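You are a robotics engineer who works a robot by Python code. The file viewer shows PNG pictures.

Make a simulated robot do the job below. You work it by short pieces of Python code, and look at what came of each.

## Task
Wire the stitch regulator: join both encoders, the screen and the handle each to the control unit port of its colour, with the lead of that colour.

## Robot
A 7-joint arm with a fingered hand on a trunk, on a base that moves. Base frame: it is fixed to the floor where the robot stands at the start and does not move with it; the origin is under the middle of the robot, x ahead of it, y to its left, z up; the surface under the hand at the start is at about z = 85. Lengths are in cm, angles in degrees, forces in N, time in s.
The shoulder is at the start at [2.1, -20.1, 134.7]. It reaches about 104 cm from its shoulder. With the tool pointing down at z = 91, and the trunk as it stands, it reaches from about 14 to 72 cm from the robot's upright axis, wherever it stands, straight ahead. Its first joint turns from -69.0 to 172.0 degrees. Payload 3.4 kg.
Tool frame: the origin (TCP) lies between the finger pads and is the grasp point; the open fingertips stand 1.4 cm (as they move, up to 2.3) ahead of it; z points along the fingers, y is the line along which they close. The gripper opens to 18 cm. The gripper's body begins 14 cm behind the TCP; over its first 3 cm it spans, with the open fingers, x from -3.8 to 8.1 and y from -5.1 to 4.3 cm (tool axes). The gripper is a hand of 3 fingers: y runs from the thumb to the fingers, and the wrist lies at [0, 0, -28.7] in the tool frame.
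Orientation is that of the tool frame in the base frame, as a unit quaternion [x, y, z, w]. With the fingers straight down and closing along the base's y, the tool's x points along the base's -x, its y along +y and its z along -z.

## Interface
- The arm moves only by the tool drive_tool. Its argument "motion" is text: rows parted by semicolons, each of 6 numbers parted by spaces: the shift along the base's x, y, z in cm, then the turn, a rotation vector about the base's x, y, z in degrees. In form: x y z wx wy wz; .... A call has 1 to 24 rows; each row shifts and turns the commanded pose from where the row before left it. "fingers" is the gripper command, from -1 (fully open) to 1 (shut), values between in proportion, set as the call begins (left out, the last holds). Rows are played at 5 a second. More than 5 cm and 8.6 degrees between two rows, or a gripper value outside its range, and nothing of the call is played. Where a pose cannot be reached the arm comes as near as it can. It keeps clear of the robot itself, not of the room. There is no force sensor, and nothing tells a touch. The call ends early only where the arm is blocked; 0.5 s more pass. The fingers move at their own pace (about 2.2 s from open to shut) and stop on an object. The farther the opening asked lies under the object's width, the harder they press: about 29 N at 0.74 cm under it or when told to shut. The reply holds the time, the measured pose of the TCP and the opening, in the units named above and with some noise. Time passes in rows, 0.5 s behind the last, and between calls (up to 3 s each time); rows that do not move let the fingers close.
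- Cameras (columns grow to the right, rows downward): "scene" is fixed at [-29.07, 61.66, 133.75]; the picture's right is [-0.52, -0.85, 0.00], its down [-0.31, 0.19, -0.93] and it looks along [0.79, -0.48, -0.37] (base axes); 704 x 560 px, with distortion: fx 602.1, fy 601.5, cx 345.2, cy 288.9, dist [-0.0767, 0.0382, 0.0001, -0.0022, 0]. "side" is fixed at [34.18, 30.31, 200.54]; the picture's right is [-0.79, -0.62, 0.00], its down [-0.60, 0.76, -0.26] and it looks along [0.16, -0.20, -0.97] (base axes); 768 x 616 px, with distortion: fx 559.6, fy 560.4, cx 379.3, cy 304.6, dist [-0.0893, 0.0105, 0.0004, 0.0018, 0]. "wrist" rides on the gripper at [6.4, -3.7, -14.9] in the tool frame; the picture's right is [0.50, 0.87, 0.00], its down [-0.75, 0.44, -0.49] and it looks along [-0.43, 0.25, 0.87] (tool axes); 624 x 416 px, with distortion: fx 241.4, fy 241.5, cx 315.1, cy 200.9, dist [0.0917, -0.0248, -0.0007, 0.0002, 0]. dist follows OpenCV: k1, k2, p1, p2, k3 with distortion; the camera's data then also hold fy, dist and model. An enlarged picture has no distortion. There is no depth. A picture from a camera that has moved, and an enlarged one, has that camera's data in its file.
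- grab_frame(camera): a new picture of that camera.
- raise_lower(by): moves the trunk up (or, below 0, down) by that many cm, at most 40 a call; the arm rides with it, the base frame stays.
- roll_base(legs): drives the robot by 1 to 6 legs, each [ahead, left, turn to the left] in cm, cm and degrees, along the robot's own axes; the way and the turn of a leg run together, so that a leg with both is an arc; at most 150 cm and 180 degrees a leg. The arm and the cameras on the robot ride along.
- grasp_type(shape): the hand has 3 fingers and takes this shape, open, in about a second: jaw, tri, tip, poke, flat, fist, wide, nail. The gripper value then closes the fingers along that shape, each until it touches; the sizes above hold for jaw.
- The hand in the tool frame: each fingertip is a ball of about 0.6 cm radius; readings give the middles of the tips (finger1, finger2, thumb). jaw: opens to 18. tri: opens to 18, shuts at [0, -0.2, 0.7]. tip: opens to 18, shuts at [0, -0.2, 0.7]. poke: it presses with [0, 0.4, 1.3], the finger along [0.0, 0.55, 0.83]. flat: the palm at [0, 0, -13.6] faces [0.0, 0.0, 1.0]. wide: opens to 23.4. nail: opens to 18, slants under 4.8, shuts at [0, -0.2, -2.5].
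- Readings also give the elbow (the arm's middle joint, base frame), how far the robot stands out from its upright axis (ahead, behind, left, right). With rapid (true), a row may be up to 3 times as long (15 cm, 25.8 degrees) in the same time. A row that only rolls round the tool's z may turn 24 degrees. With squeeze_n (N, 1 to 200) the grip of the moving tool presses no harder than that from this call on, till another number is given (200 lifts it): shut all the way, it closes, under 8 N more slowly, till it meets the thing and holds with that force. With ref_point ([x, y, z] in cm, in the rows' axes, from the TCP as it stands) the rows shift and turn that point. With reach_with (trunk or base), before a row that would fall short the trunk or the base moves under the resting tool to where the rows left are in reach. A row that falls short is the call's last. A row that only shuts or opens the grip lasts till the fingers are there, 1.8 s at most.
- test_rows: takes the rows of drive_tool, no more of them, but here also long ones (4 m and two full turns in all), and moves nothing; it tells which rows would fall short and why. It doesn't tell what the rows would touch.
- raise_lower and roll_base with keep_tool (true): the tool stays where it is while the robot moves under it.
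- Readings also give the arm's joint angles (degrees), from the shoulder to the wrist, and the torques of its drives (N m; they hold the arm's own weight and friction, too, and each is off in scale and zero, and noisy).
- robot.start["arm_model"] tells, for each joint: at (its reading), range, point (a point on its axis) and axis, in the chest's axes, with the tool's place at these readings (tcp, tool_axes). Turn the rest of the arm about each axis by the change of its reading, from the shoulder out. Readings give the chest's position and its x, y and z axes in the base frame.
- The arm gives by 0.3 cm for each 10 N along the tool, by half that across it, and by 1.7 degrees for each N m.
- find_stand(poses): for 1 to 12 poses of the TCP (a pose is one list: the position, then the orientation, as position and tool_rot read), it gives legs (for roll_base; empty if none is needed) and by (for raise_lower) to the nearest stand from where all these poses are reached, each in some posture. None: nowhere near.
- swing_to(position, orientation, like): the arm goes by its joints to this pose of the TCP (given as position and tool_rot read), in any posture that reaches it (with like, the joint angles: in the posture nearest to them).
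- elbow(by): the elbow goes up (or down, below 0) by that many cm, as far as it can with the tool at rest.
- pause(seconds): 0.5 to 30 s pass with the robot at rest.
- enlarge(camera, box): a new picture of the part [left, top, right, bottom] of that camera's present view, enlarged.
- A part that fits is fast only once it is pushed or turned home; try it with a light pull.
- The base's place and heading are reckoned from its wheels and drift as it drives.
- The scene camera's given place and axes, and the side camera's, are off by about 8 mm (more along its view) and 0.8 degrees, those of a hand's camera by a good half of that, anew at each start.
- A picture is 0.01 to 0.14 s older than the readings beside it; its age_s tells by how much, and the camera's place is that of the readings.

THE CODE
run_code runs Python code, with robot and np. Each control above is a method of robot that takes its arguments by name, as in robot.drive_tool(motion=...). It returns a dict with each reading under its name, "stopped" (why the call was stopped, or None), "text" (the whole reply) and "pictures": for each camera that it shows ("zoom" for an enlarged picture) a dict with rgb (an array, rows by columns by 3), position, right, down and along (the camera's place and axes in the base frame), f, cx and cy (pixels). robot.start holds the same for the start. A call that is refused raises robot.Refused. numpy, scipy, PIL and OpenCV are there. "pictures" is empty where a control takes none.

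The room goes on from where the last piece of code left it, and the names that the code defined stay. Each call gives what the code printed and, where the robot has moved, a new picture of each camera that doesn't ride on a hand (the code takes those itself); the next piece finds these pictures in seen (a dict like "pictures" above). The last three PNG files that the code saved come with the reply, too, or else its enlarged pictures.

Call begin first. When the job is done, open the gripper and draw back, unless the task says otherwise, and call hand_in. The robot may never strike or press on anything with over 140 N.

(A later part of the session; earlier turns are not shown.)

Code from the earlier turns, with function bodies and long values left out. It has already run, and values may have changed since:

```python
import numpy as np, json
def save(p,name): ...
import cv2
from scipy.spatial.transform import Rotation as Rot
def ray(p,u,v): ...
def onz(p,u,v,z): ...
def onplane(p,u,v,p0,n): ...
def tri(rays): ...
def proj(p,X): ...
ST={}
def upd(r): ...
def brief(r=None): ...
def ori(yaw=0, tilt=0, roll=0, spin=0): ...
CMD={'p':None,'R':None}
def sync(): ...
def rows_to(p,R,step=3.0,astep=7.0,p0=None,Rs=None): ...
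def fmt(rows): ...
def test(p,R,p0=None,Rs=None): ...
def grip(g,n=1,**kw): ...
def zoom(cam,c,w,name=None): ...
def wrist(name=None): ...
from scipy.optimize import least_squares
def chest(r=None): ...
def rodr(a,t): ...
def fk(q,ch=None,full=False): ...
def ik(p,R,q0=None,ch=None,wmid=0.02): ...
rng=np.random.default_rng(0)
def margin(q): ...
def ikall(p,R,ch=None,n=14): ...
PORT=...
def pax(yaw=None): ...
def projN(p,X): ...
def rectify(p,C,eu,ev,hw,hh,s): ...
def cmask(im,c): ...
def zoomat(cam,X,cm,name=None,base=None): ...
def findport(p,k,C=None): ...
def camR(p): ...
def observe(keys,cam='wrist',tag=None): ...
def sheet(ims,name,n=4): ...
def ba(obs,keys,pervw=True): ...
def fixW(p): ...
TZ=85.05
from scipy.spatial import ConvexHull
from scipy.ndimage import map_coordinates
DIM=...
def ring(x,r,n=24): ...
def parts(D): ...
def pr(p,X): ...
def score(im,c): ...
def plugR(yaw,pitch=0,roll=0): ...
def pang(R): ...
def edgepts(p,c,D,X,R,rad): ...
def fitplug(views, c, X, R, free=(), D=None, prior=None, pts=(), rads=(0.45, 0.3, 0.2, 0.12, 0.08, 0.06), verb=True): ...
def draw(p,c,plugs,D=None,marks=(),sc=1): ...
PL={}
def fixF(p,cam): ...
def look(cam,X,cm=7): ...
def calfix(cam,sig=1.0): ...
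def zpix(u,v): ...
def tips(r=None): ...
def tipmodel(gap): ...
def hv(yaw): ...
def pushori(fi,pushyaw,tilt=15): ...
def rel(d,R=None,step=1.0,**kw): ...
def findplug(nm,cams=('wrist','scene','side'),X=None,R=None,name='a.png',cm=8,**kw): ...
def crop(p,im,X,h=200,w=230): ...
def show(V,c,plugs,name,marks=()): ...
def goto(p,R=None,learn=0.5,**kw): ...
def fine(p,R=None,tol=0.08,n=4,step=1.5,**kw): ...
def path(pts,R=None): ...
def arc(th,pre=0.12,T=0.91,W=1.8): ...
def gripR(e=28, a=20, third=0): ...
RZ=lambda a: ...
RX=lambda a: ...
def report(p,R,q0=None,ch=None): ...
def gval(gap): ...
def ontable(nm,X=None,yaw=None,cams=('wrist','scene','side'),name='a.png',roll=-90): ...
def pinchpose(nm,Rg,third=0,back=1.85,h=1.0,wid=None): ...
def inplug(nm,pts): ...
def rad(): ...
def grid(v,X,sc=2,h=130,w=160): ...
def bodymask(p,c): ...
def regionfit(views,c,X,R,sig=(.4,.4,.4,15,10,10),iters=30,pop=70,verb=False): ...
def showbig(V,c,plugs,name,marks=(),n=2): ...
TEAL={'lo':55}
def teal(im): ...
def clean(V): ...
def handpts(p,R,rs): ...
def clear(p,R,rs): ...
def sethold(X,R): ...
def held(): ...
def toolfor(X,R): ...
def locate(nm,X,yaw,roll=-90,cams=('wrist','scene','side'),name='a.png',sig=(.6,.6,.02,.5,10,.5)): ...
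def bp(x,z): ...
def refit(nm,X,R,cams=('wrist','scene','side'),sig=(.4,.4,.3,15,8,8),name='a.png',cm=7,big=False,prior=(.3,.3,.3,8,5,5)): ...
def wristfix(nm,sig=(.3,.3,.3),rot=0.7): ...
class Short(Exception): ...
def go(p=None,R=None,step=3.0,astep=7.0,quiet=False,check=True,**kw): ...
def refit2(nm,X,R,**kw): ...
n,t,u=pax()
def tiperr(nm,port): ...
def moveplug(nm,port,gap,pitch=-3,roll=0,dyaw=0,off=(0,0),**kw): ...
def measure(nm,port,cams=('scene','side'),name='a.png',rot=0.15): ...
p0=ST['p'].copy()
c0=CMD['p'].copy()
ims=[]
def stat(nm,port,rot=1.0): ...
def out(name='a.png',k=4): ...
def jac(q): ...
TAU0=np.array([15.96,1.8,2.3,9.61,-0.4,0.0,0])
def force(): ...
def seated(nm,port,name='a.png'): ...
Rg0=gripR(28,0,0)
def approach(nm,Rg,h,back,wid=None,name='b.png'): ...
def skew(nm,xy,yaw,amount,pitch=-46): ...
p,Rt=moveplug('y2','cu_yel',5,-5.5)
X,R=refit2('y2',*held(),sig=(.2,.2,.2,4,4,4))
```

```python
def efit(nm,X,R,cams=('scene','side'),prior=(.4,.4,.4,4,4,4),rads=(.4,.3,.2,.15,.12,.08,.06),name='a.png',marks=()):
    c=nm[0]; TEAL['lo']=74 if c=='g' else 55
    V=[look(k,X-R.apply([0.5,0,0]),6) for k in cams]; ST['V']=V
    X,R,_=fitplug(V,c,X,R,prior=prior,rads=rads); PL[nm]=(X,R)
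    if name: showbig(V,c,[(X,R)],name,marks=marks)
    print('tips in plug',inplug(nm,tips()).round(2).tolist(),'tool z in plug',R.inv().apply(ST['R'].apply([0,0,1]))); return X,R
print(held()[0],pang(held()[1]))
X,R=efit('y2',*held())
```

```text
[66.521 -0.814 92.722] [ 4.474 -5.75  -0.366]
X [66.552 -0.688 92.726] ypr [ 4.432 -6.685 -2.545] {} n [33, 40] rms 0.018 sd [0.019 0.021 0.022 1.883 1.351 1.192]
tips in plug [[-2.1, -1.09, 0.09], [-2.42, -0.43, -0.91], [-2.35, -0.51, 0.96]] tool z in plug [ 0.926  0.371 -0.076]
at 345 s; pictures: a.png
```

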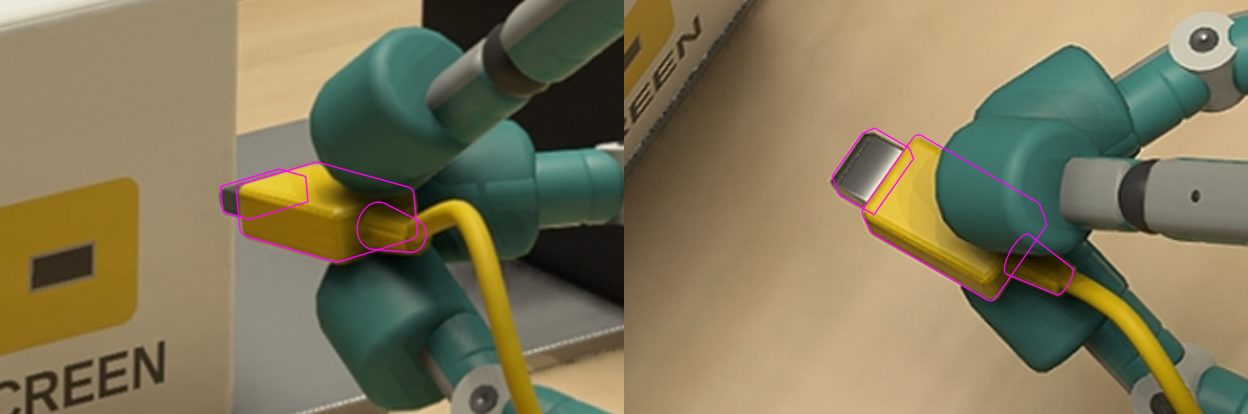

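```python
def align(nm,port,pitch,roll=0,gap=0.6,cams=('scene','side'),dyaw=0):
    p,Rt=moveplug(nm,port,2.2,pitch,roll,dyaw); goto(p+[0,0,.8],Rt,step=1); fine(p,n=2); measure(nm,port,cams,name=None)
    p,Rt=moveplug(nm,port,gap+.3,pitch,roll,dyaw); fine(p,Rt,n=1,step=.5); e=measure(nm,port,cams,name=None)
    for i in range(3):
        rel(-(t*e[1]+u*e[2])*0.7-n*min(0,(e[0]+gap))*.6,step=.3); e=measure(nm,port,cams)
        if max(abs(e[1]),abs(e[2]))<0.07: break
    print(clear(ST['p'],ST['R'],rad())); return e
def begin_push(e):
    global p0,c0,TAU0,ims
    p0=ST['p']-t*e[1]-u*e[2]-n*e[0]; c0=CMD['p']-t*e[1]-u*e[2]-n*e[0]; TAU0=np.array(ST['r']['joint torques']); ims=[]
def push(ds,k=1,gain=0.7,lat=0.0,vert=0.0,lim=.6):
    for i in range(k):
        dp=ST['p']-p0; dc=CMD['p']-c0
        lt=np.clip(dc@t-gain*(dp@t-lat),-lim,lim); lz=np.clip(dc[2]-gain*(dp[2]-vert),-lim,lim)
        go(c0+n*(dc@n+ds)+t*lt+u*lz,step=.13,quiet=True); dp=ST['p']-p0; dc=CMD['p']-c0
        print('cmd',np.round([dc@n,dc@t,dc[2]],2),'moved',np.round([dp@n,dp@t,dp[2]],2),'F',force(),'r',rad().round(2))
        if force()[0]>26: break
def peek(nm,port,rot=1.0,cams=('scene','side')):
    e=measure(nm,port,cams,name=None,rot=rot); ims.extend([crop(v,v['rgb'],PORT[port]-n,h=100,w=150) for v in ST['V']]); return e
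sethold(X,plugR(4.4,-6.2,-1.5))
e=align('y2','cu_yel',-6); begin_push(e)
push(0.25,4,gain=.5); peek('y2','cu_yel'); out('b.png',2)
```

```text
fine: err [-0.014  0.081 -0.075] bias [ 0.379 -0.046 -0.066] iters 1
tip-port n,t,z [-2.187 -0.007  0.112] | ypr [ 4.4 -6.1 -0.2] | r [0.31 1.07 0.94] | pinch [-2.37 -0.42 -0.15] n [32, 39]
fine: err [ 0.196 -0.091  0.042] bias [ 0.281 -0.    -0.087] iters 0
tip-port n,t,z [-0.854  0.049 -0.066] | ypr [ 4.4 -6.  -0.2] | r [0.31 1.07 0.94] | pinch [-2.23 -0.61 -0.03] n [31, 39]
tip-port n,t,z [-0.711  0.03   0.022] | ypr [ 4.4 -6.  -0.2] | r [0.31 1.07 0.94] | pinch [-2.41 -0.45 -0.05] n [33, 39]
balls [4.17 3.46 5.12] knuckles [ 4.31  1.12 11.09] cam 10.8 wrist 2.4
cmd [-0.46  0.02  0.01] moved [-0.5  -0.1  -0.07] F [-0.9  0.6  0.4] r [0.31 1.07 0.94]
cmd [-0.21  0.06  0.05] moved [-0.02 -0.12  0.08] F [0.8 1.  0.1] r [0.31 1.07 0.94]
cmd [0.04 0.12 0.  ] moved [ 0.08 -0.02 -0.13] F [ 1.5  0.2 -0.6] r [0.31 1.07 0.94]
cmd [0.29 0.13 0.07] moved [ 0.27 -0.05  0.12] F [ 3.4  1.6 -0.3] r [0.32 0.99 0.78]
tip-port n,t,z [0.07  0.124 0.143] | ypr [ 5.6 -4.6 -0.8] | r [0.32 0.99 0.78] | pinch [-2.18 -0.68 -0.05] n [30, 39]
at 352 s; pictures: scene, side, a.png, b.png
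```

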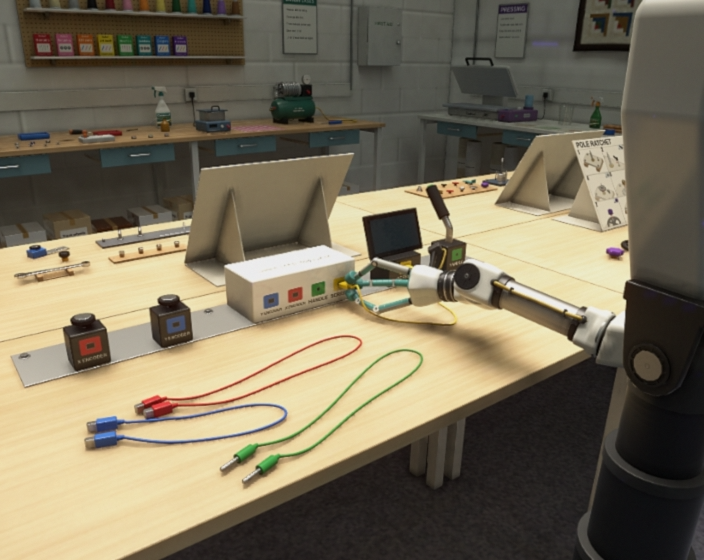

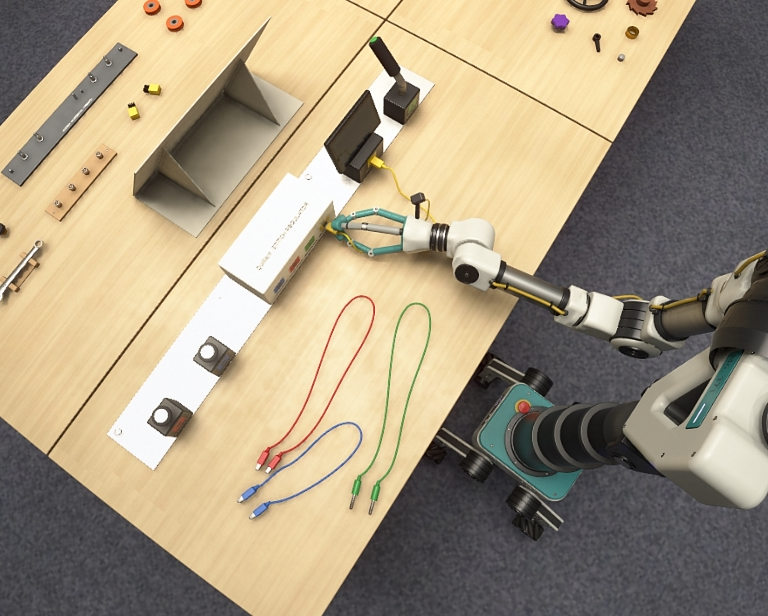

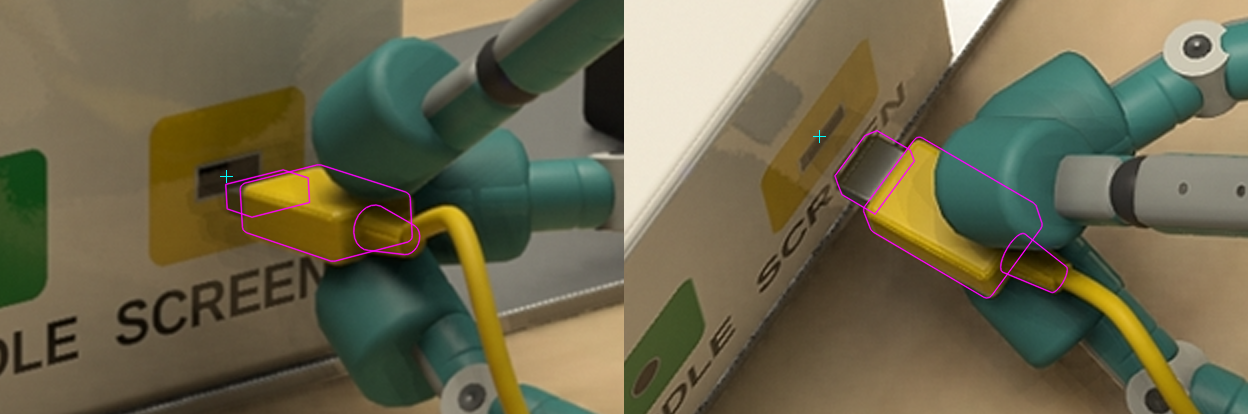

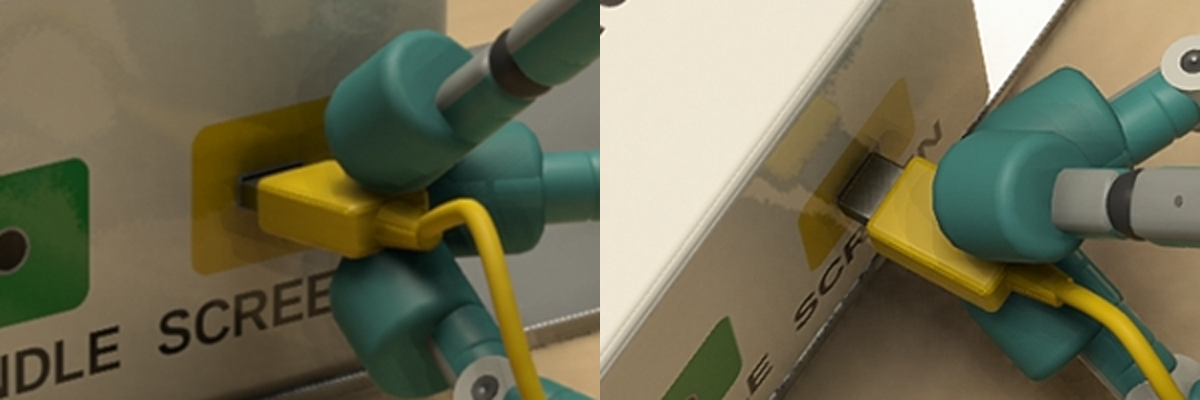

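```python
push(0.25,2,gain=.5); peek('y2','cu_yel'); push(0.2,2,gain=.6); peek('y2','cu_yel'); out('b.png',4)
```

```text
cmd [0.54 0.16 0.01] moved [ 0.31 -0.15 -0.06] F [ 7.   2.9 -1.6] r [0.32 0.99 0.78]
at [69.52 -1.67 89.88] err [-0.503 -0.336 -0.099] [-0.179  0.046 -0.506] gap 0.66
cmd [0.79 0.23 0.04] moved [ 0.35 -0.18 -0.12] F [ 8.7  4.4 -1. ] r [0.32 0.98 0.78]
tip-port n,t,z [0.123 0.109 0.154] | ypr [ 9.  -1.9 -2.4] | r [0.32 0.98 0.78] | pinch [-2.18 -0.59 -0.15] n [28, 38]
at [69.77 -1.75 89.97] err [-0.443 -0.543 -0.08 ] [-0.179  0.046 -0.506] gap 0.68
cmd [0.99 0.34 0.11] moved [ 0.6  -0.29 -0.03] F [12.4  7.  -0.6] r [0.21 0.96 0.67]
cmd [1.19 0.51 0.12] moved [1.3  0.42 0.02] F [1.4 0.3 0.1] r [0.27 0.83 0.81]
tip-port n,t,z [1.24  0.711 0.061] | ypr [ 7.7 -1.8 -1.3] | r [0.27 0.83 0.81] | pinch [-2.11 -0.47  0.21] n [10, 18]
at 355 s; pictures: scene, side, b.png
```

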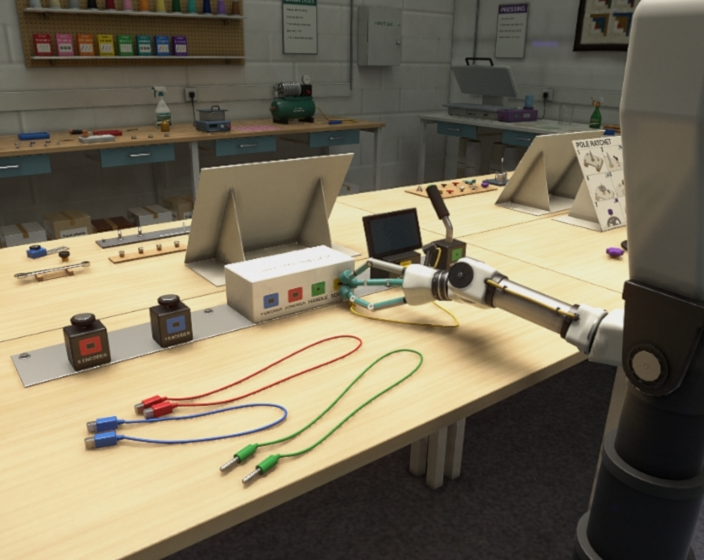

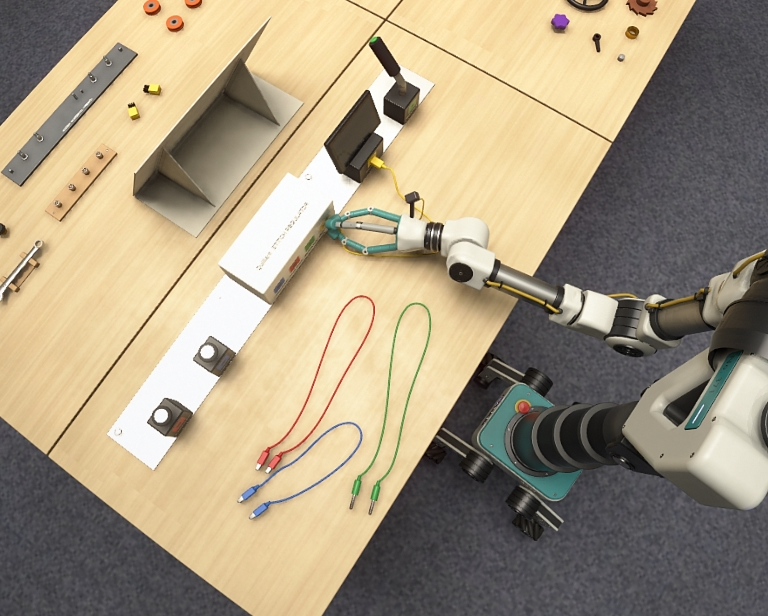

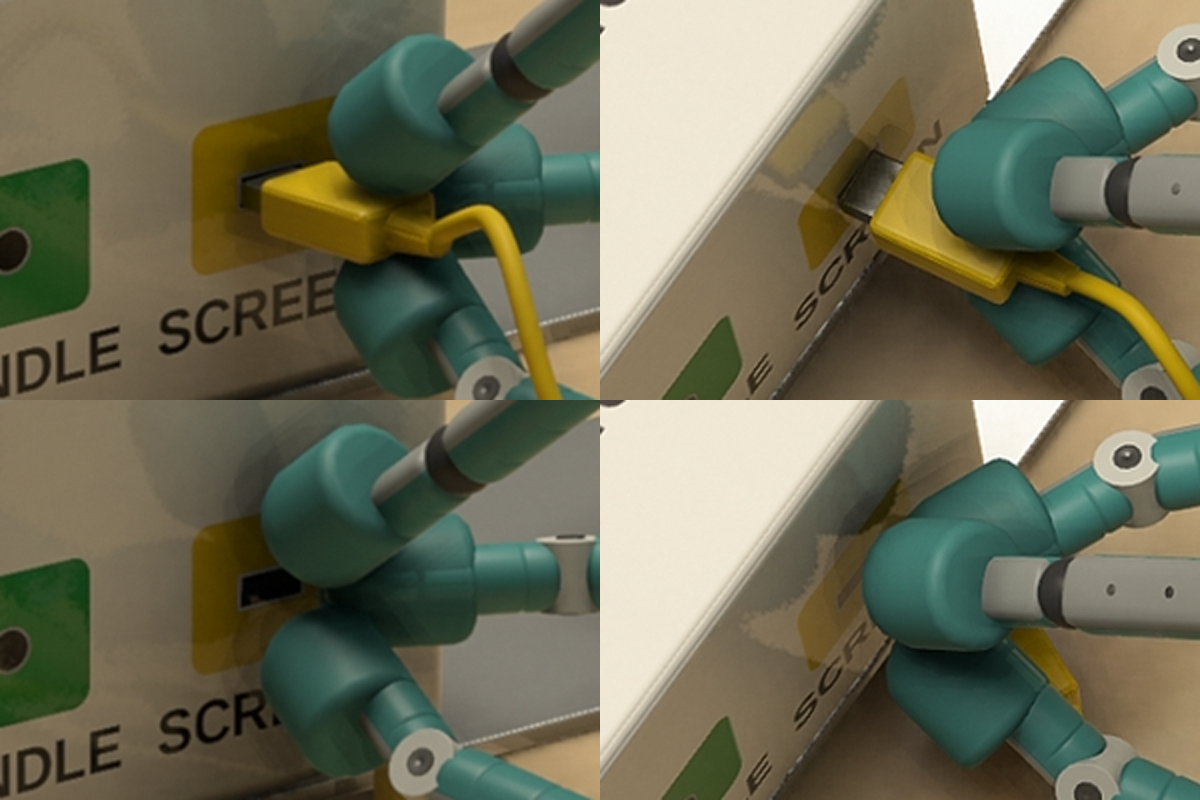

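```python
rel(-n*1.5+u*0.5,step=.5)
sheet([look('scene',PORT['cu_yel']-n*6-u*3,18)['rgb'],look('side',PORT['cu_yel']-n*6-u*3,18)['rgb']],'a.png')
```

```text
at 357 s; pictures: scene, side, a.png
```

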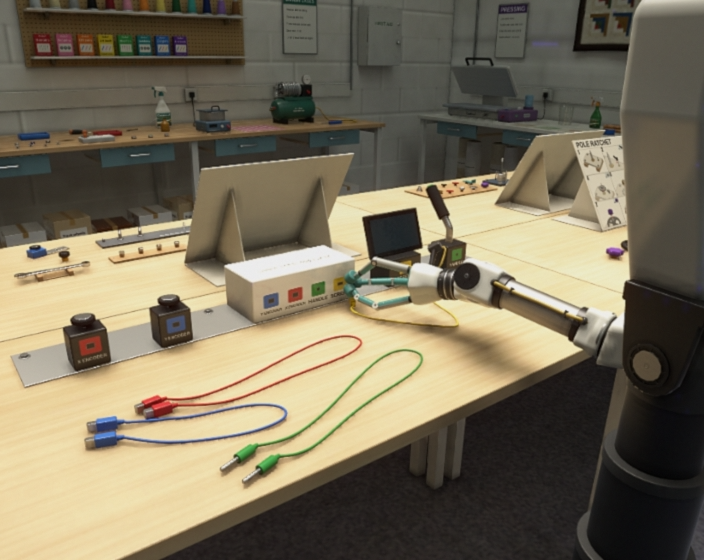

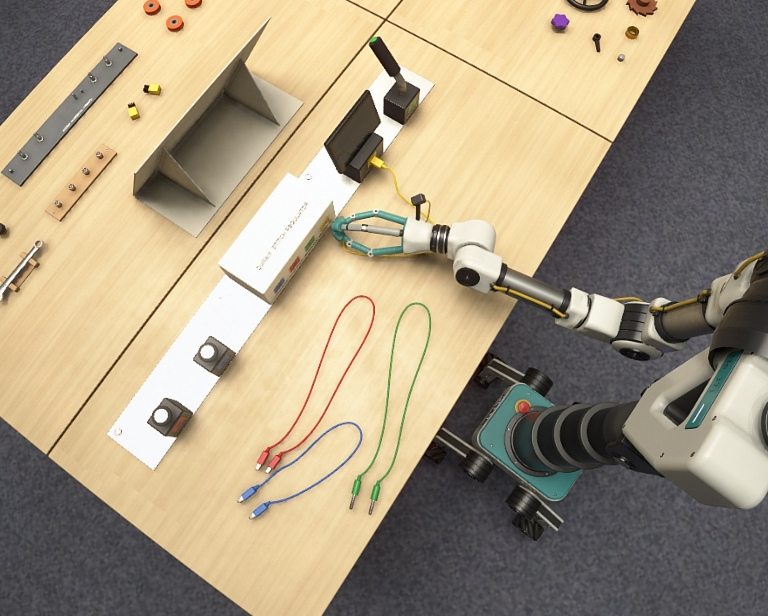

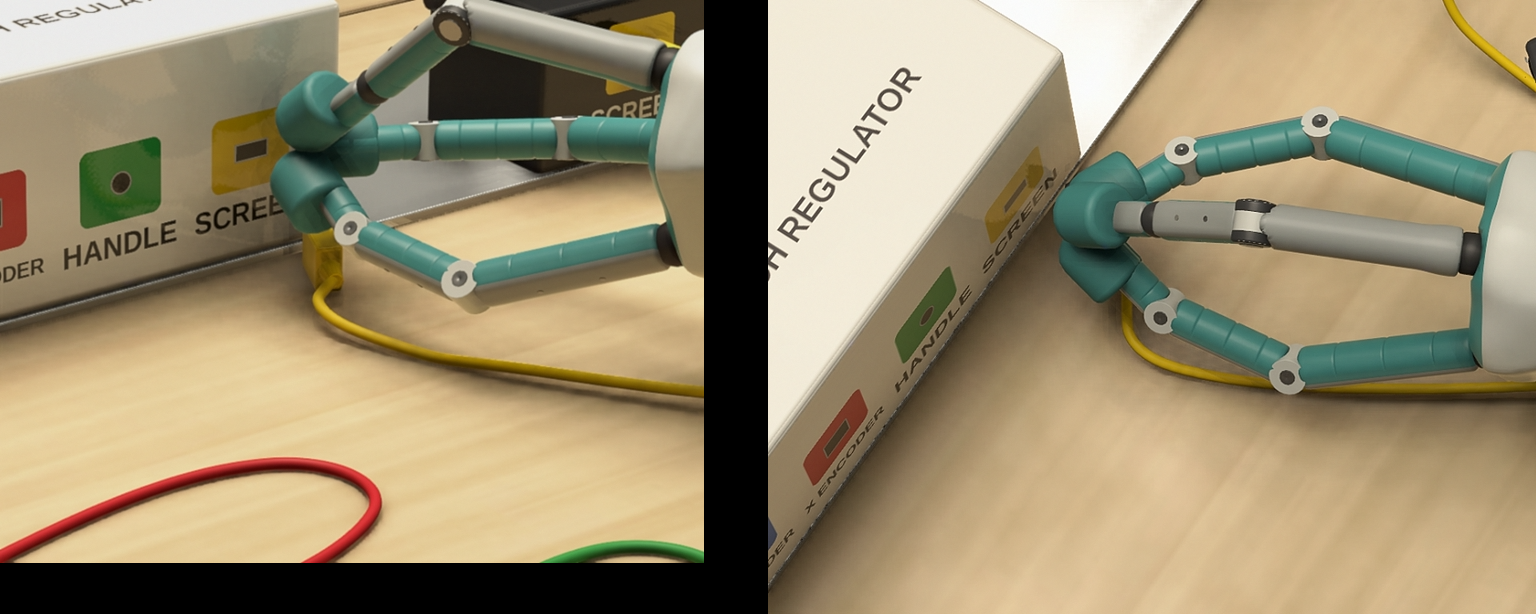

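```python
rel(-n*3+u*5,step=1.5); grip(gval(3.0),2,squeeze_n=200); goto([55,-12,103],RZ(25)*RX(30)*Rg0)
v=look('side',[69,-1,86],10); v2=look('scene',[69,-1,86],10); sheet([v2['rgb'],v['rgb']],'b.png')
X,R=efit('y1',PORT['screen'],plugR(5,0,0),prior=(.2,.2,.2,2,2,2),rads=(.15,.12,.08,.06),marks=[PORT['screen']]); e=X-PORT['screen']; print(e@n,e@t,e[2])
```

```text
gap 3.03 tips [[1.87, 1.11, 0.66], [-1.86, 0.94, 0.63], [-0.01, -2.02, 0.66]] pos [65.95, -1.46, 95.59]
X [ 74.349 -18.692  89.64 ] ypr [ 5.458  2.129 -7.068] {} n [46, 68] rms 0.025 sd [0.022 0.025 0.032 1.459 1.091 0.685]
tips in plug [[-16.41, 6.14, 16.44], [-17.98, 6.0, 13.06], [-18.84, 8.58, 15.24]] tool z in plug [ 0.744  0.562 -0.361]
-0.08228532897555685 0.05866499310675273 0.136607520796872
at 362 s; pictures: scene, side, b.png, a.png
```

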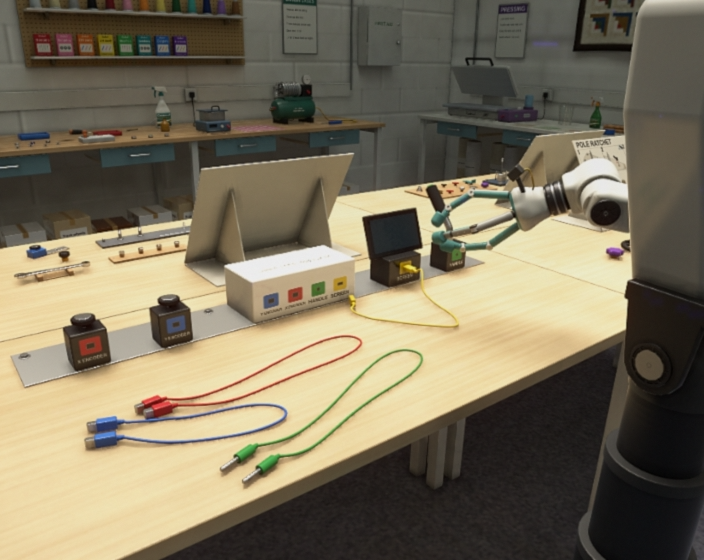

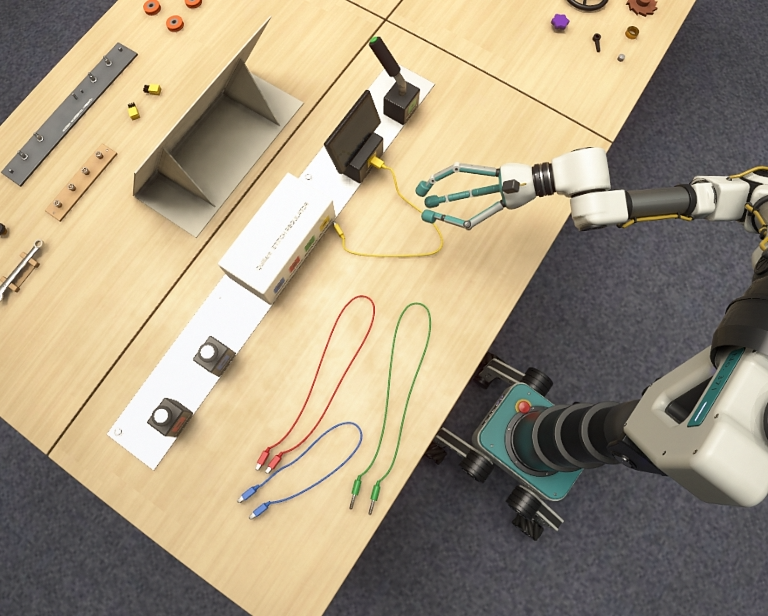

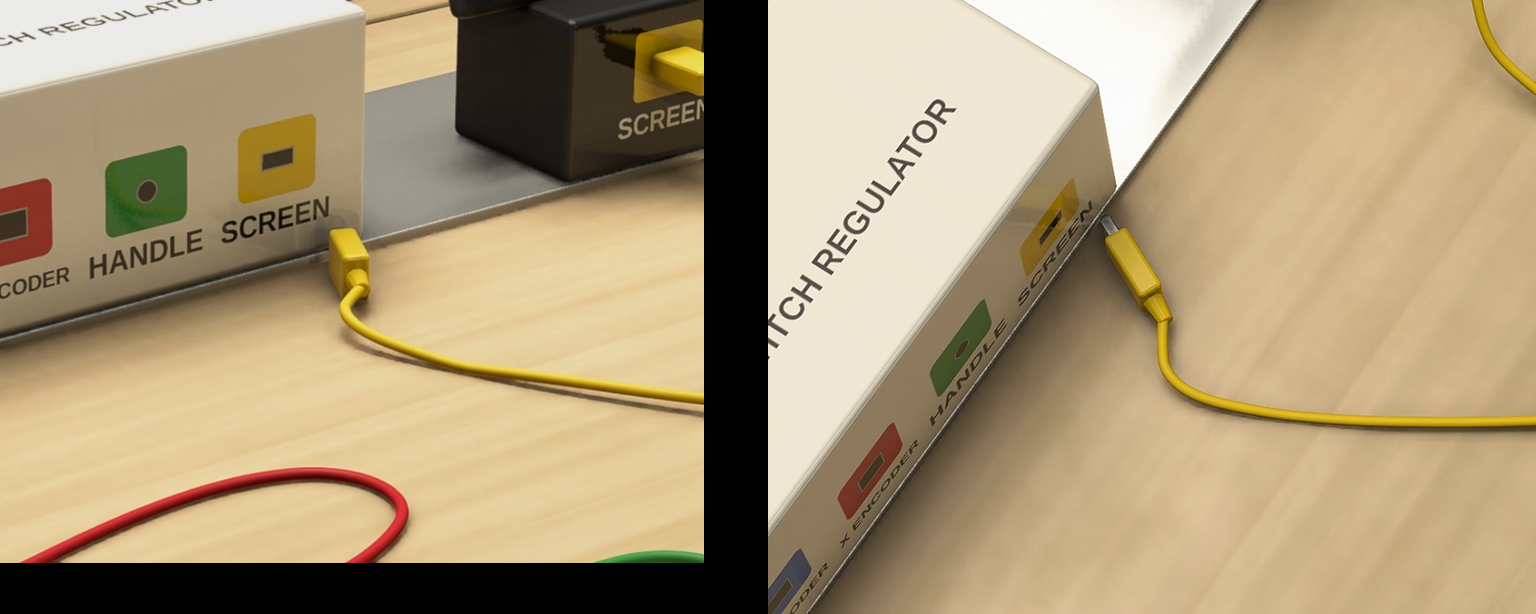

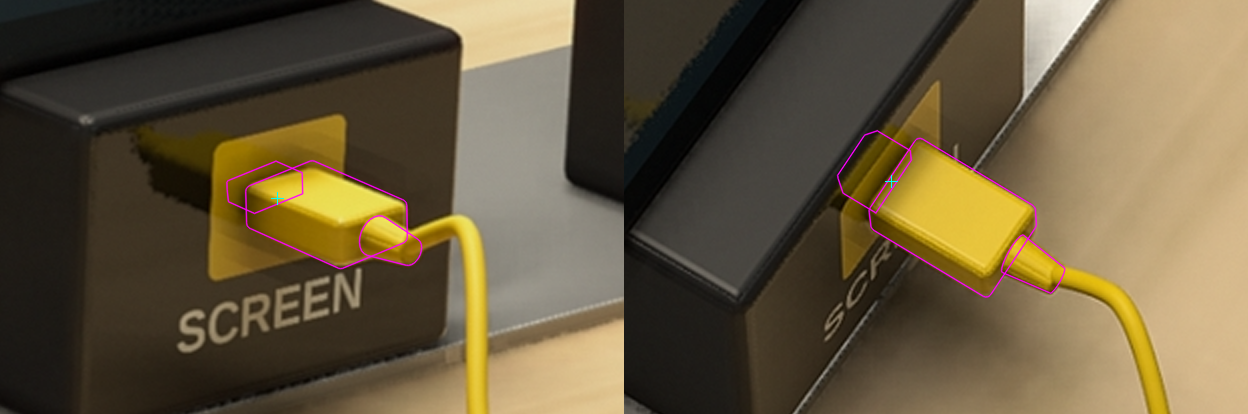

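```python
def boxedges(D,Xc,Rc,cam):
    # interior (crease) edges of the body seen from cam
    if D.get('round'): return []
    h=np.array([D['L'],D['W'],D['T']])/2; c=np.array([-D['L']/2,0,0]); v=Rc.inv().apply(cam-Xc)-c; v/=np.linalg.norm(v); sg=np.sign(v); out=[]; k=D['rr']*0.293
    for ax in range(3):
        o=[i for i in range(3) if i!=ax]
        if min(abs(v[o[0]]),abs(v[o[1]]))<0.2: continue
        a=sg*(h-k); b=a.copy(); a[ax]=-(h[ax]-.25); b[ax]=h[ax]-.25; out.append((a+c,b+c))
    return out
def edge2(p,c,D,X,R,rad,cut=None):
    if '_lab' not in p:
        p['_lab']=cv2.GaussianBlur(cv2.cvtColor(p['rgb'].astype('f4')/255,cv2.COLOR_RGB2Lab),(0,0),0.8); p['_teal']=teal(p['rgb'])
    Ps=parts(D); U=[pr(p,X+R.apply(P)) for P in Ps]; Hs=[ConvexHull(u_).vertices for u_ in U]; HP=[U[j][Hs[j]].astype('f4') for j in range(3)]
    sc=p['f']/((X-p['position'])@p['along']); k=max(3,int(round(rad*sc))+2); ss=np.arange(-k,k+.1,.5); H,W=p['_teal'].shape; front=(p['position']-X)@R.apply([1,0,0])>0
    segs=[(pi,Ps[pi][i0],Ps[pi][i1]) for pi in range(3) for i0,i1 in zip(Hs[pi],np.roll(Hs[pi],-1))]+[(3,a,b) for a,b in boxedges(D,X,R,p['position'])]
    hid={0:[2]+([1] if front else []),1:[] if front else [0],2:[0] if front else [],3:[2]+([1] if front else [])}; out=[]; acc=0
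    for pi,A,B in segs:
        ua,ub=pr(p,X+R.apply(A)),pr(p,X+R.apply(B)); e=ub-ua; l=np.linalg.norm(e)
        if l<1e-6: continue
        nn=np.array([e[1],-e[0]])/l
        while acc<l:
            a=acc/l; acc+=0.1*sc; q=ua+a*e; M=A*(1-a)+B*a
            if not(k+1<q[0]<W-k-2 and k+1<q[1]<H-k-2): continue
            if any(cv2.pointPolygonTest(HP[j],(float(q[0]),float(q[1])),True)>-0.07*sc for j in hid[pi]): continue
            if pi==2 and (M[0]<-D['L']-D['RL']+0.1 or cv2.pointPolygonTest(HP[0],(float(q[0]),float(q[1])),True)>-0.05*sc): continue
            if pi==1 and M[0]<0.05: continue
            if cut is not None and (X+R.apply(M))@n>cut-0.03: continue
            Q=q+ss[:,None]*nn; v=np.stack([map_coordinates(p['_lab'][...,i],[Q[:,1],Q[:,0]],order=1) for i in range(3)],1); g=np.linalg.norm(v[:-6]-v[6:],axis=1)
            j=np.argmax(g*(1-0.5*(ss[3:-3]/k)**2))
            if g[j]<5 or j in(0,len(g)-1): continue
            qq=Q[j+3]
            if p['_teal'][int(qq[1]),int(qq[0])] or p['_teal'][int(q[1]),int(q[0])]: continue
            out.append(np.r_[M,qq,nn,sc,min(1,g[j]/14)*(0.6 if pi==3 else 1)])
        acc-=l
    return np.array(out).reshape(-1,9)
def fit2(views,c,X,R,prior=(.3,.3,.3,3,3,3),rads=(.2,.15,.1,.07,.05),cut=None,verb=True):
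    D=DIM[c]; X0=np.array(X,float); sig=np.array(prior,float); x=np.zeros(6); C=np.array([-1.0,0,0])
    def un(x): Rc=R*Rot.from_rotvec(x[3:],degrees=True); return X0+x[:3]+R.apply(C)-Rc.apply(C),Rc
    for rad_ in rads:
        Xc,Rc=un(x); E=[edge2(p,c,D,Xc,Rc,rad_,cut) for p in views]
        def f(x):
            Xc,Rc=un(x); return np.concatenate([((pr(p,Xc+Rc.apply(e[:,:3]))-e[:,3:5])*e[:,5:7]).sum(1)/e[:,7]*e[:,8]/max(.025,rad_/4) for p,e in zip(views,E) if len(e)]+[x/sig])
        s=least_squares(f,x,loss='soft_l1',x_scale=[1,1,1,30,30,30]); x=s.x
    Xc,Rc=un(x)
    for p,e in zip(views,E): p['_E']=e
    if verb: print('X',Xc,'ypr',pang(Rc).round(1),'n',[len(e) for e in E],'rms %.3f'%(np.sqrt(np.mean(s.fun[:-6]**2))*.025))
    return Xc,Rc
V=ST['V']; PN=float(PORT['screen']@n)
for k in range(4):
    X,R=fit2(V,'y',PORT['screen']+rng.normal(0,.08,3),plugR(5+rng.normal(0,2),rng.normal(0,2),rng.normal(0,2)),cut=PN); e=X-PORT['screen']; print('   ',np.round([e@n,e@t,e[2]],3))
showbig(V,'y',[(X,R)],'a.png')
```

```text
X [ 74.368 -18.693  89.554] ypr [ 5.5  0.8 -2.8] n [92, 126] rms 0.013
    [-0.063  0.056  0.05 ]
X [ 74.368 -18.693  89.554] ypr [ 5.5  0.8 -2.7] n [92, 126] rms 0.014
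    [-0.064  0.056  0.05 ]
X [ 74.369 -18.695  89.554] ypr [ 5.5  0.8 -2.7] n [92, 126] rms 0.013
    [-0.063  0.054  0.05 ]
X [ 74.368 -18.692  89.556] ypr [ 5.5  0.9 -2.7] n [92, 126] rms 0.014
    [-0.063  0.057  0.052]
at 362 s; pictures: a.png
```

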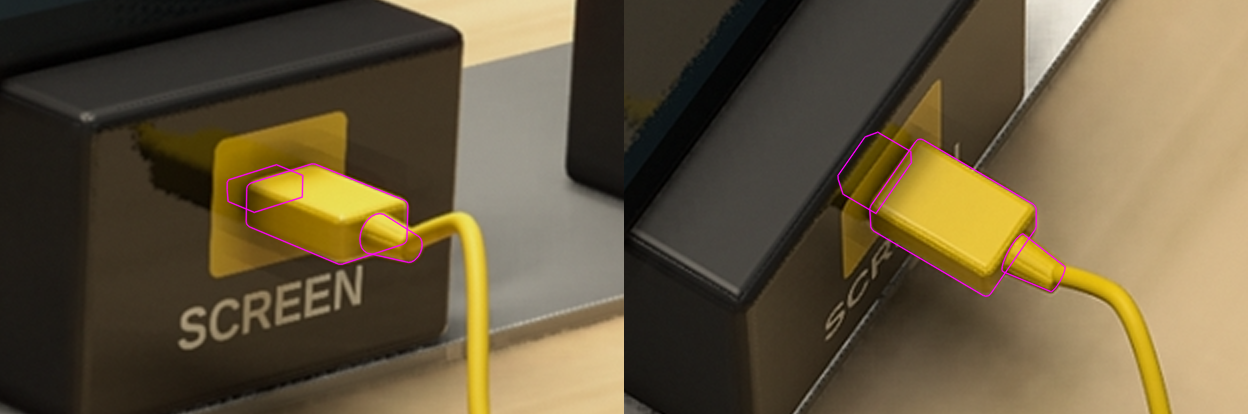

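```python
A=onz(v,1114-768,232,TZ+1.7); B=onz(v,1152-768,291,TZ+1.7); d=A-B; print(A,np.degrees(np.arctan2(d[1],d[0])))
X,R=locate('y2',A,np.degrees(np.arctan2(d[1],d[0])),cams=('scene','side'),sig=(.2,.2,.02,.5,4,.5))
X,R=fit2(ST['V'],'y',X,R); PL['y2']=(X,R); show(ST['V'],'y',[(X,R)],'a.png')
P,Rt,gap=pinchpose('y2',Rg0,h=1.15,back=1.9); print(test(P+[-3,0,6],Rt)[:300]); report(P,Rt); brief()
h=handpts(P,Rt,2.1); print((PN-h[:,:3]@n-h[:,3]).round(1))
```

```text
[71.797 -2.313 86.75 ] -20.115921179361667
X [71.79  -2.312 85.979] ypr [-20.589  -0.415 -87.718] {} n [50, 68] rms 0.019 sd [0.022 0.017 0.026 0.603 0.404 1.052]
X [71.782 -2.314 85.962] ypr [-20.4   0.6 -89.3] n [62, 92] rms 0.013
every row is in reach
fingertips at the last pose, as now bent (base frame): [[68.0, -2.1, 94.8], [65.9, -3.3, 91.9], [67.2, 0.1, 91.9]]
[ 23.  -3. -50.  69. -46. -68. 143.] err 0.00 marg 20 elbow [ 19. -16. 101.] wrist [ 46.   7. 101.] cam [61.2  8.4 97.3]
t 361.8 pos [54.89, -12.15, 103.18] rot [0.794, 0.263, 0.511, -0.198] gap 3.06 tips [[1.87, 1.11, 0.66], [-1.86, 0.94, 0.63], [-0.01, -2.02, 0.66]] J [-0.2, 51.1, -27.6, 132.8, 28.7, -33.8, 109.1] stopped None
[ 1.2  3.   5.4 12.   3.3  7.1 12.1 15.4  1.7  4.1  7.2 12.9  8.8 18.1]
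at 362 s; pictures: scene, side, a.png
```

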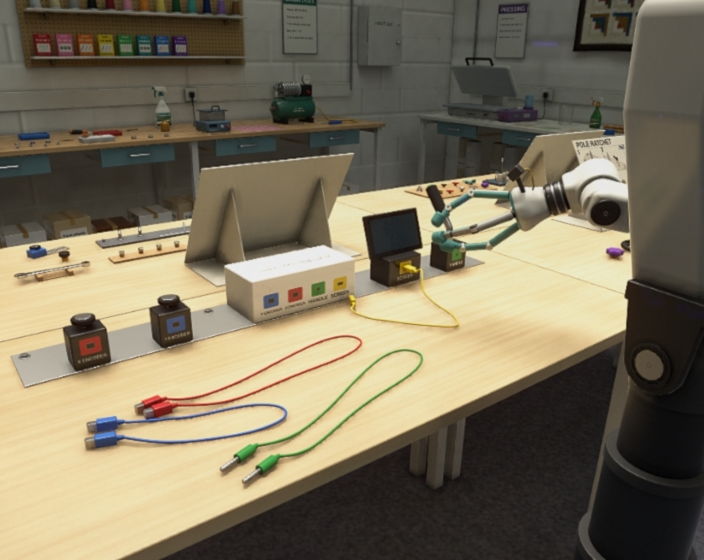

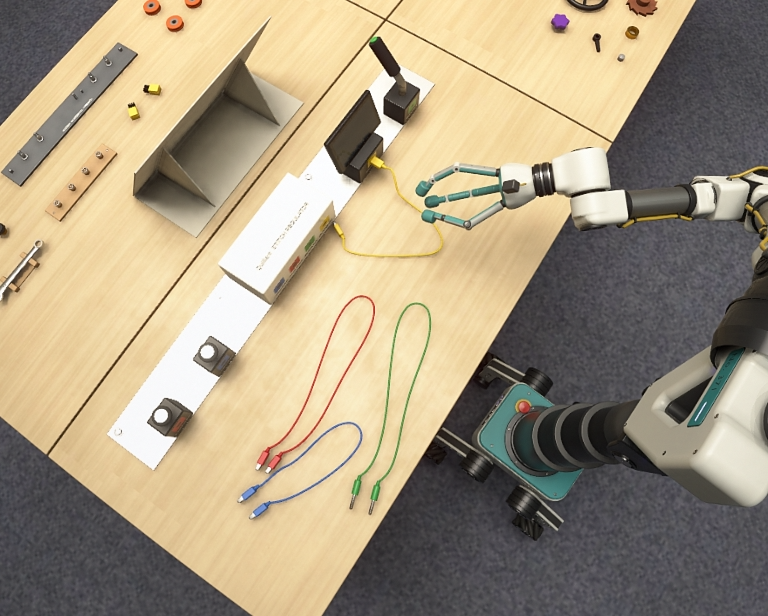

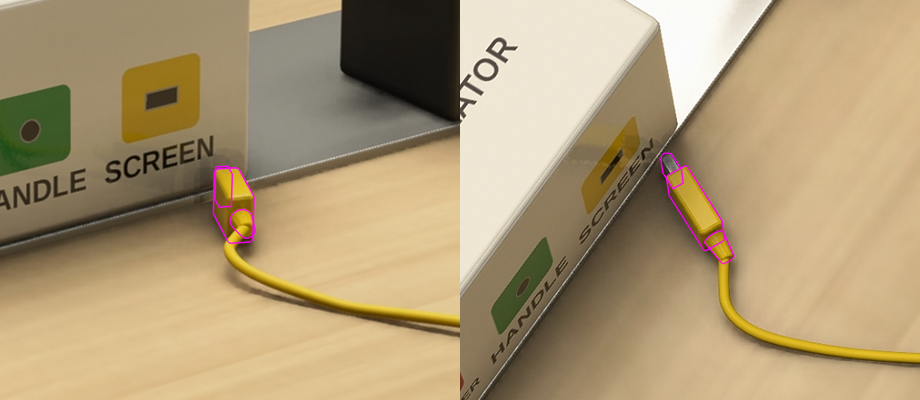

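```python
P,Rt,gap=pinchpose('y2',Rg0,h=1.1,back=1.85)
goto(P+[-5,1,9],Rt); goto(P+[-1.5,0.5,5]); brief(); print(ST['r']['elbow'])
P=approach('y2',Rg0,1.1,1.85)
```

```text
t 364.9 pos [68.27, -1.16, 91.99] rot [0.851, 0.072, 0.47, 0.222] gap 3.06 tips [[1.87, 1.11, 0.66], [-1.86, 0.94, 0.63], [-0.01, -2.02, 0.66]] J [20.4, -3.6, -47.7, 78.0, -47.2, -72.6, 135.3] stopped None
[17.2, -15.59, 100.16]
balls [2.96 0.12 0.15] knuckles [10.47  1.69  1.69] cam 10.0 wrist 7.4
fine: err [ 0.254  0.023 -0.026] bias [ 0.292  0.007 -0.241] iters 1
fine: err [-0.036  0.133  0.054] bias [ 0.31  -0.06  -0.268] iters 0
X [71.889 -2.216 86.005] ypr [-19.616   0.49  -88.32 ] {} n [68] rms 0.010 sd [0.076 0.073 0.082 0.955 0.628 1.026]
wrist corr [0.107 0.098 0.043]
fine: err [ 0.046 -0.045 -0.05 ] bias [ 0.205 -0.048 -0.213] iters 2
X [71.823 -2.268 85.998] ypr [-19.79    0.55  -89.034] {} n [68] rms 0.010 sd [0.072 0.07  0.076 0.846 0.616 0.995]
[[-0.466 -2.641  0.08 ]
 [-1.919  0.105 -1.816]
 [-1.824  0.326  1.875]]
at 371 s; pictures: scene, side, b.png
```

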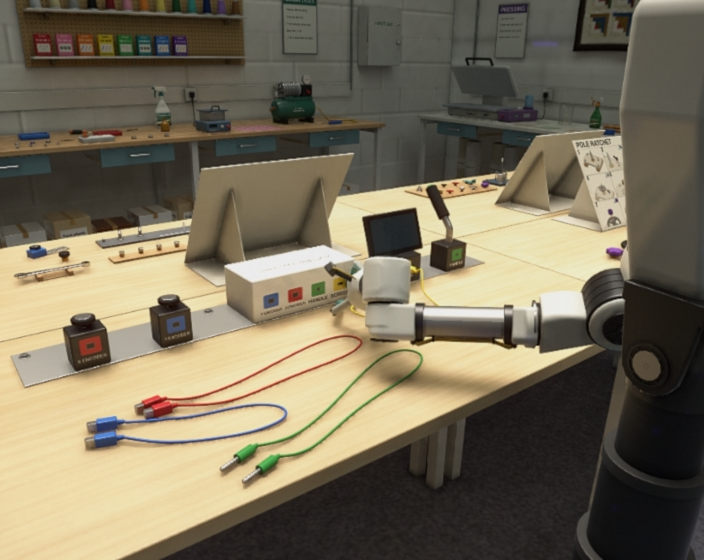

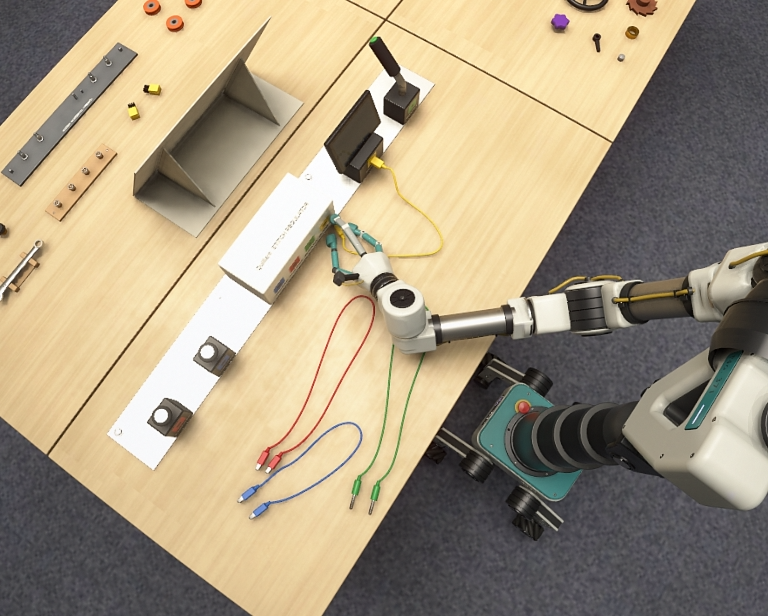

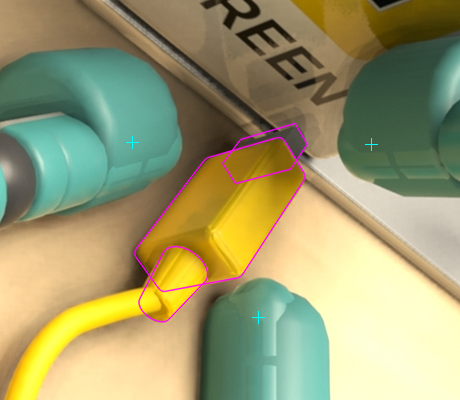

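```python
X,R=PL['y2']; sethold(X,R)
grip(gval(0.85),5); print(rad())
rel(-n*0.5+u*1.2,step=.5); print(rad()); rel(-n*5+u*5,step=1.5); print(rad())
X,R=held(); sethold(X,R*Rot.from_euler('z',6,degrees=True))
p,Rt=toolfor([58,-9,94],plugR(25,-10,-90)); goto(p,Rt,step=2,astep=6); brief()
p,Rt=toolfor([57,-9,92],plugR(36,-40,0)); goto(p,Rt,step=1.5,astep=5); brief()
X,R=refit2('y2',*held(),sig=(.3,.3,.3,8,6,8)); X,R=fit2(ST['V'],'y',X,R); PL['y2']=(X,R); sethold(X,R); showbig(ST['V'],'y',[(X,R)],'a.png')
def info(nm): X,R=PL[nm]; print('tips in plug',inplug(nm,tips()).round(2).tolist(),'tool z in plug',R.inv().apply(ST['R'].apply([0,0,1])))
info('y2')
```

```text
gap 1.45 tips [[0.43, 0.16, 0.41], [-0.47, 0.63, 0.5], [0.03, -0.93, 0.49]] pos [69.88, -1.57, 87.08]
[0.459 0.786 0.93 ]
[0.389 0.926 1.12 ]
[0.354 0.926 1.12 ]
t 377.0 pos [56.14, -9.97, 95.18] rot [0.77, 0.41, 0.487, 0.024] gap 1.21 tips [[0.48, 0.08, 0.4], [-0.82, 0.56, 0.61], [0.0, -1.0, 0.62]] J [7.5, 43.3, -46.0, 125.0, -2.1, -46.8, 102.9] stopped None
t 381.1 pos [56.03, -10.57, 93.4] rot [0.888, -0.1, 0.155, -0.42] gap 1.2 tips [[0.4, 0.19, 0.39], [-0.82, 0.56, 0.61], [0.0, -1.0, 0.62]] J [15.1, 44.3, -27.9, 115.0, 72.1, -54.7, 134.9] stopped None
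X [56.769 -9.072 92.203] ypr [ 34.551 -35.977  -8.716] {} n [35, 24] rms 0.021 sd [0.02  0.025 0.027 1.381 0.693 1.481]
tips in plug [[-1.35, -1.08, -0.04], [-1.55, -0.08, -0.85], [-1.45, -0.23, 0.9]] tool z in plug [ 0.92   0.392 -0.013]
X [56.77  -9.059 92.165] ypr [ 37.2 -35.9  -5.9] n [83, 61] rms 0.019
tips in plug [[-1.42, -1.04, 0.01], [-1.58, -0.06, -0.81], [-1.48, -0.16, 0.94]] tool z in plug [ 0.934  0.357 -0.027]
at 381 s; pictures: scene, side, a.png
```

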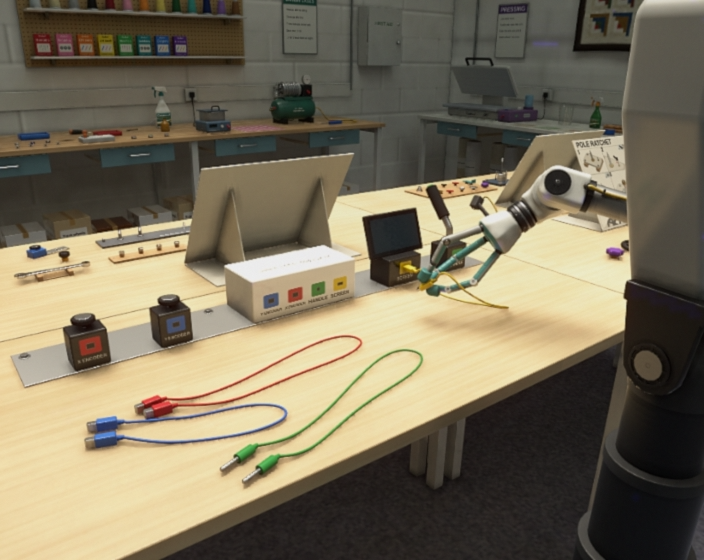

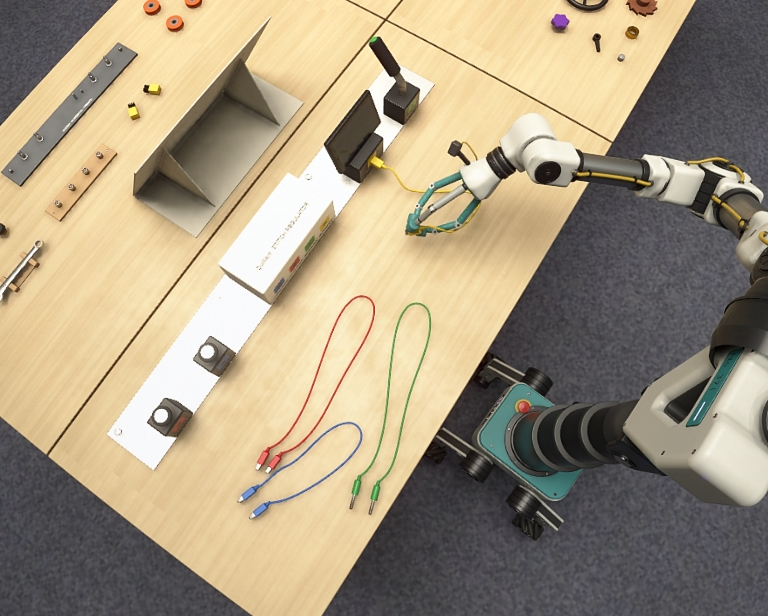

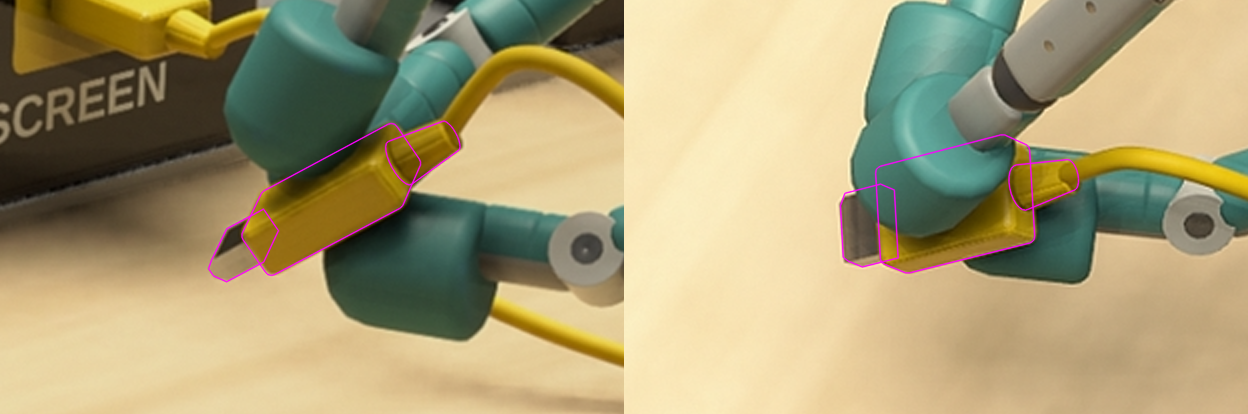

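```python
for pt in [-6,-7,-8]:
    p,Rt=moveplug('y2','cu_yel',0,pt); print(pt,clear(p,Rt,rad()))
p,Rt=moveplug('y2','cu_yel',5,-7); goto(p+[0,0,3],Rt,step=2,astep=5); upd(robot.pause(seconds=.5)); brief(); print(ST['r']['elbow'])
def efit(nm,X,R,cams=('scene','side'),prior=(.3,.3,.3,3,3,3),rads=(.3,.2,.15,.1,.07,.05),name='a.png',marks=(),verb=True):
    c=nm[0]; TEAL['lo']=74 if c=='g' else 55
    V=[look(k,X-R.apply([0.5,0,0]),6) for k in cams]; ST['V']=V
    X,R=fit2(V,c,X,R,prior=prior,rads=rads,cut=PN,verb=verb); PL[nm]=(X,R)
    if name: showbig(V,c,[(X,R)],name,marks=marks)
    if verb: info(nm)
    return X,R
print(held()[0],pang(held()[1])); X,R=efit('y2',*held())
```

```text
-6 balls [4.08 3.38 5.07] knuckles [ 4.04  0.29 10.48] cam 10.0 wrist 0.4
-7 balls [4.11 3.42 5.11] knuckles [ 4.17  0.49 10.65] cam 10.2 wrist 0.9
-8 balls [4.15 3.47 5.15] knuckles [ 4.29  0.68 10.81] cam 10.5 wrist 1.4
t 384.4 pos [64.99, -1.46, 92.79] rot [0.701, -0.279, 0.446, -0.481] gap 0.71 tips [[0.82, 0.41, 0.68], [-0.83, 0.62, 0.8], [0.05, -1.05, 0.69]] J [-2.5, 0.9, -19.5, 102.2, 19.3, -18.4, 139.6] stopped None
[3.16, -19.74, 96.49]
[66.85  -0.553 92.516] [ 4.323 -6.812 -0.265]
X [67.116 -0.496 92.625] ypr [ 5.8 -5.4  3. ] n [53, 62] rms 0.019
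tips in plug [[-1.28, -1.39, -0.06], [-1.68, -0.05, -0.98], [-1.64, -0.11, 0.91]] tool z in plug [ 0.942  0.33  -0.068]
at 384 s; pictures: scene, side, a.png
```

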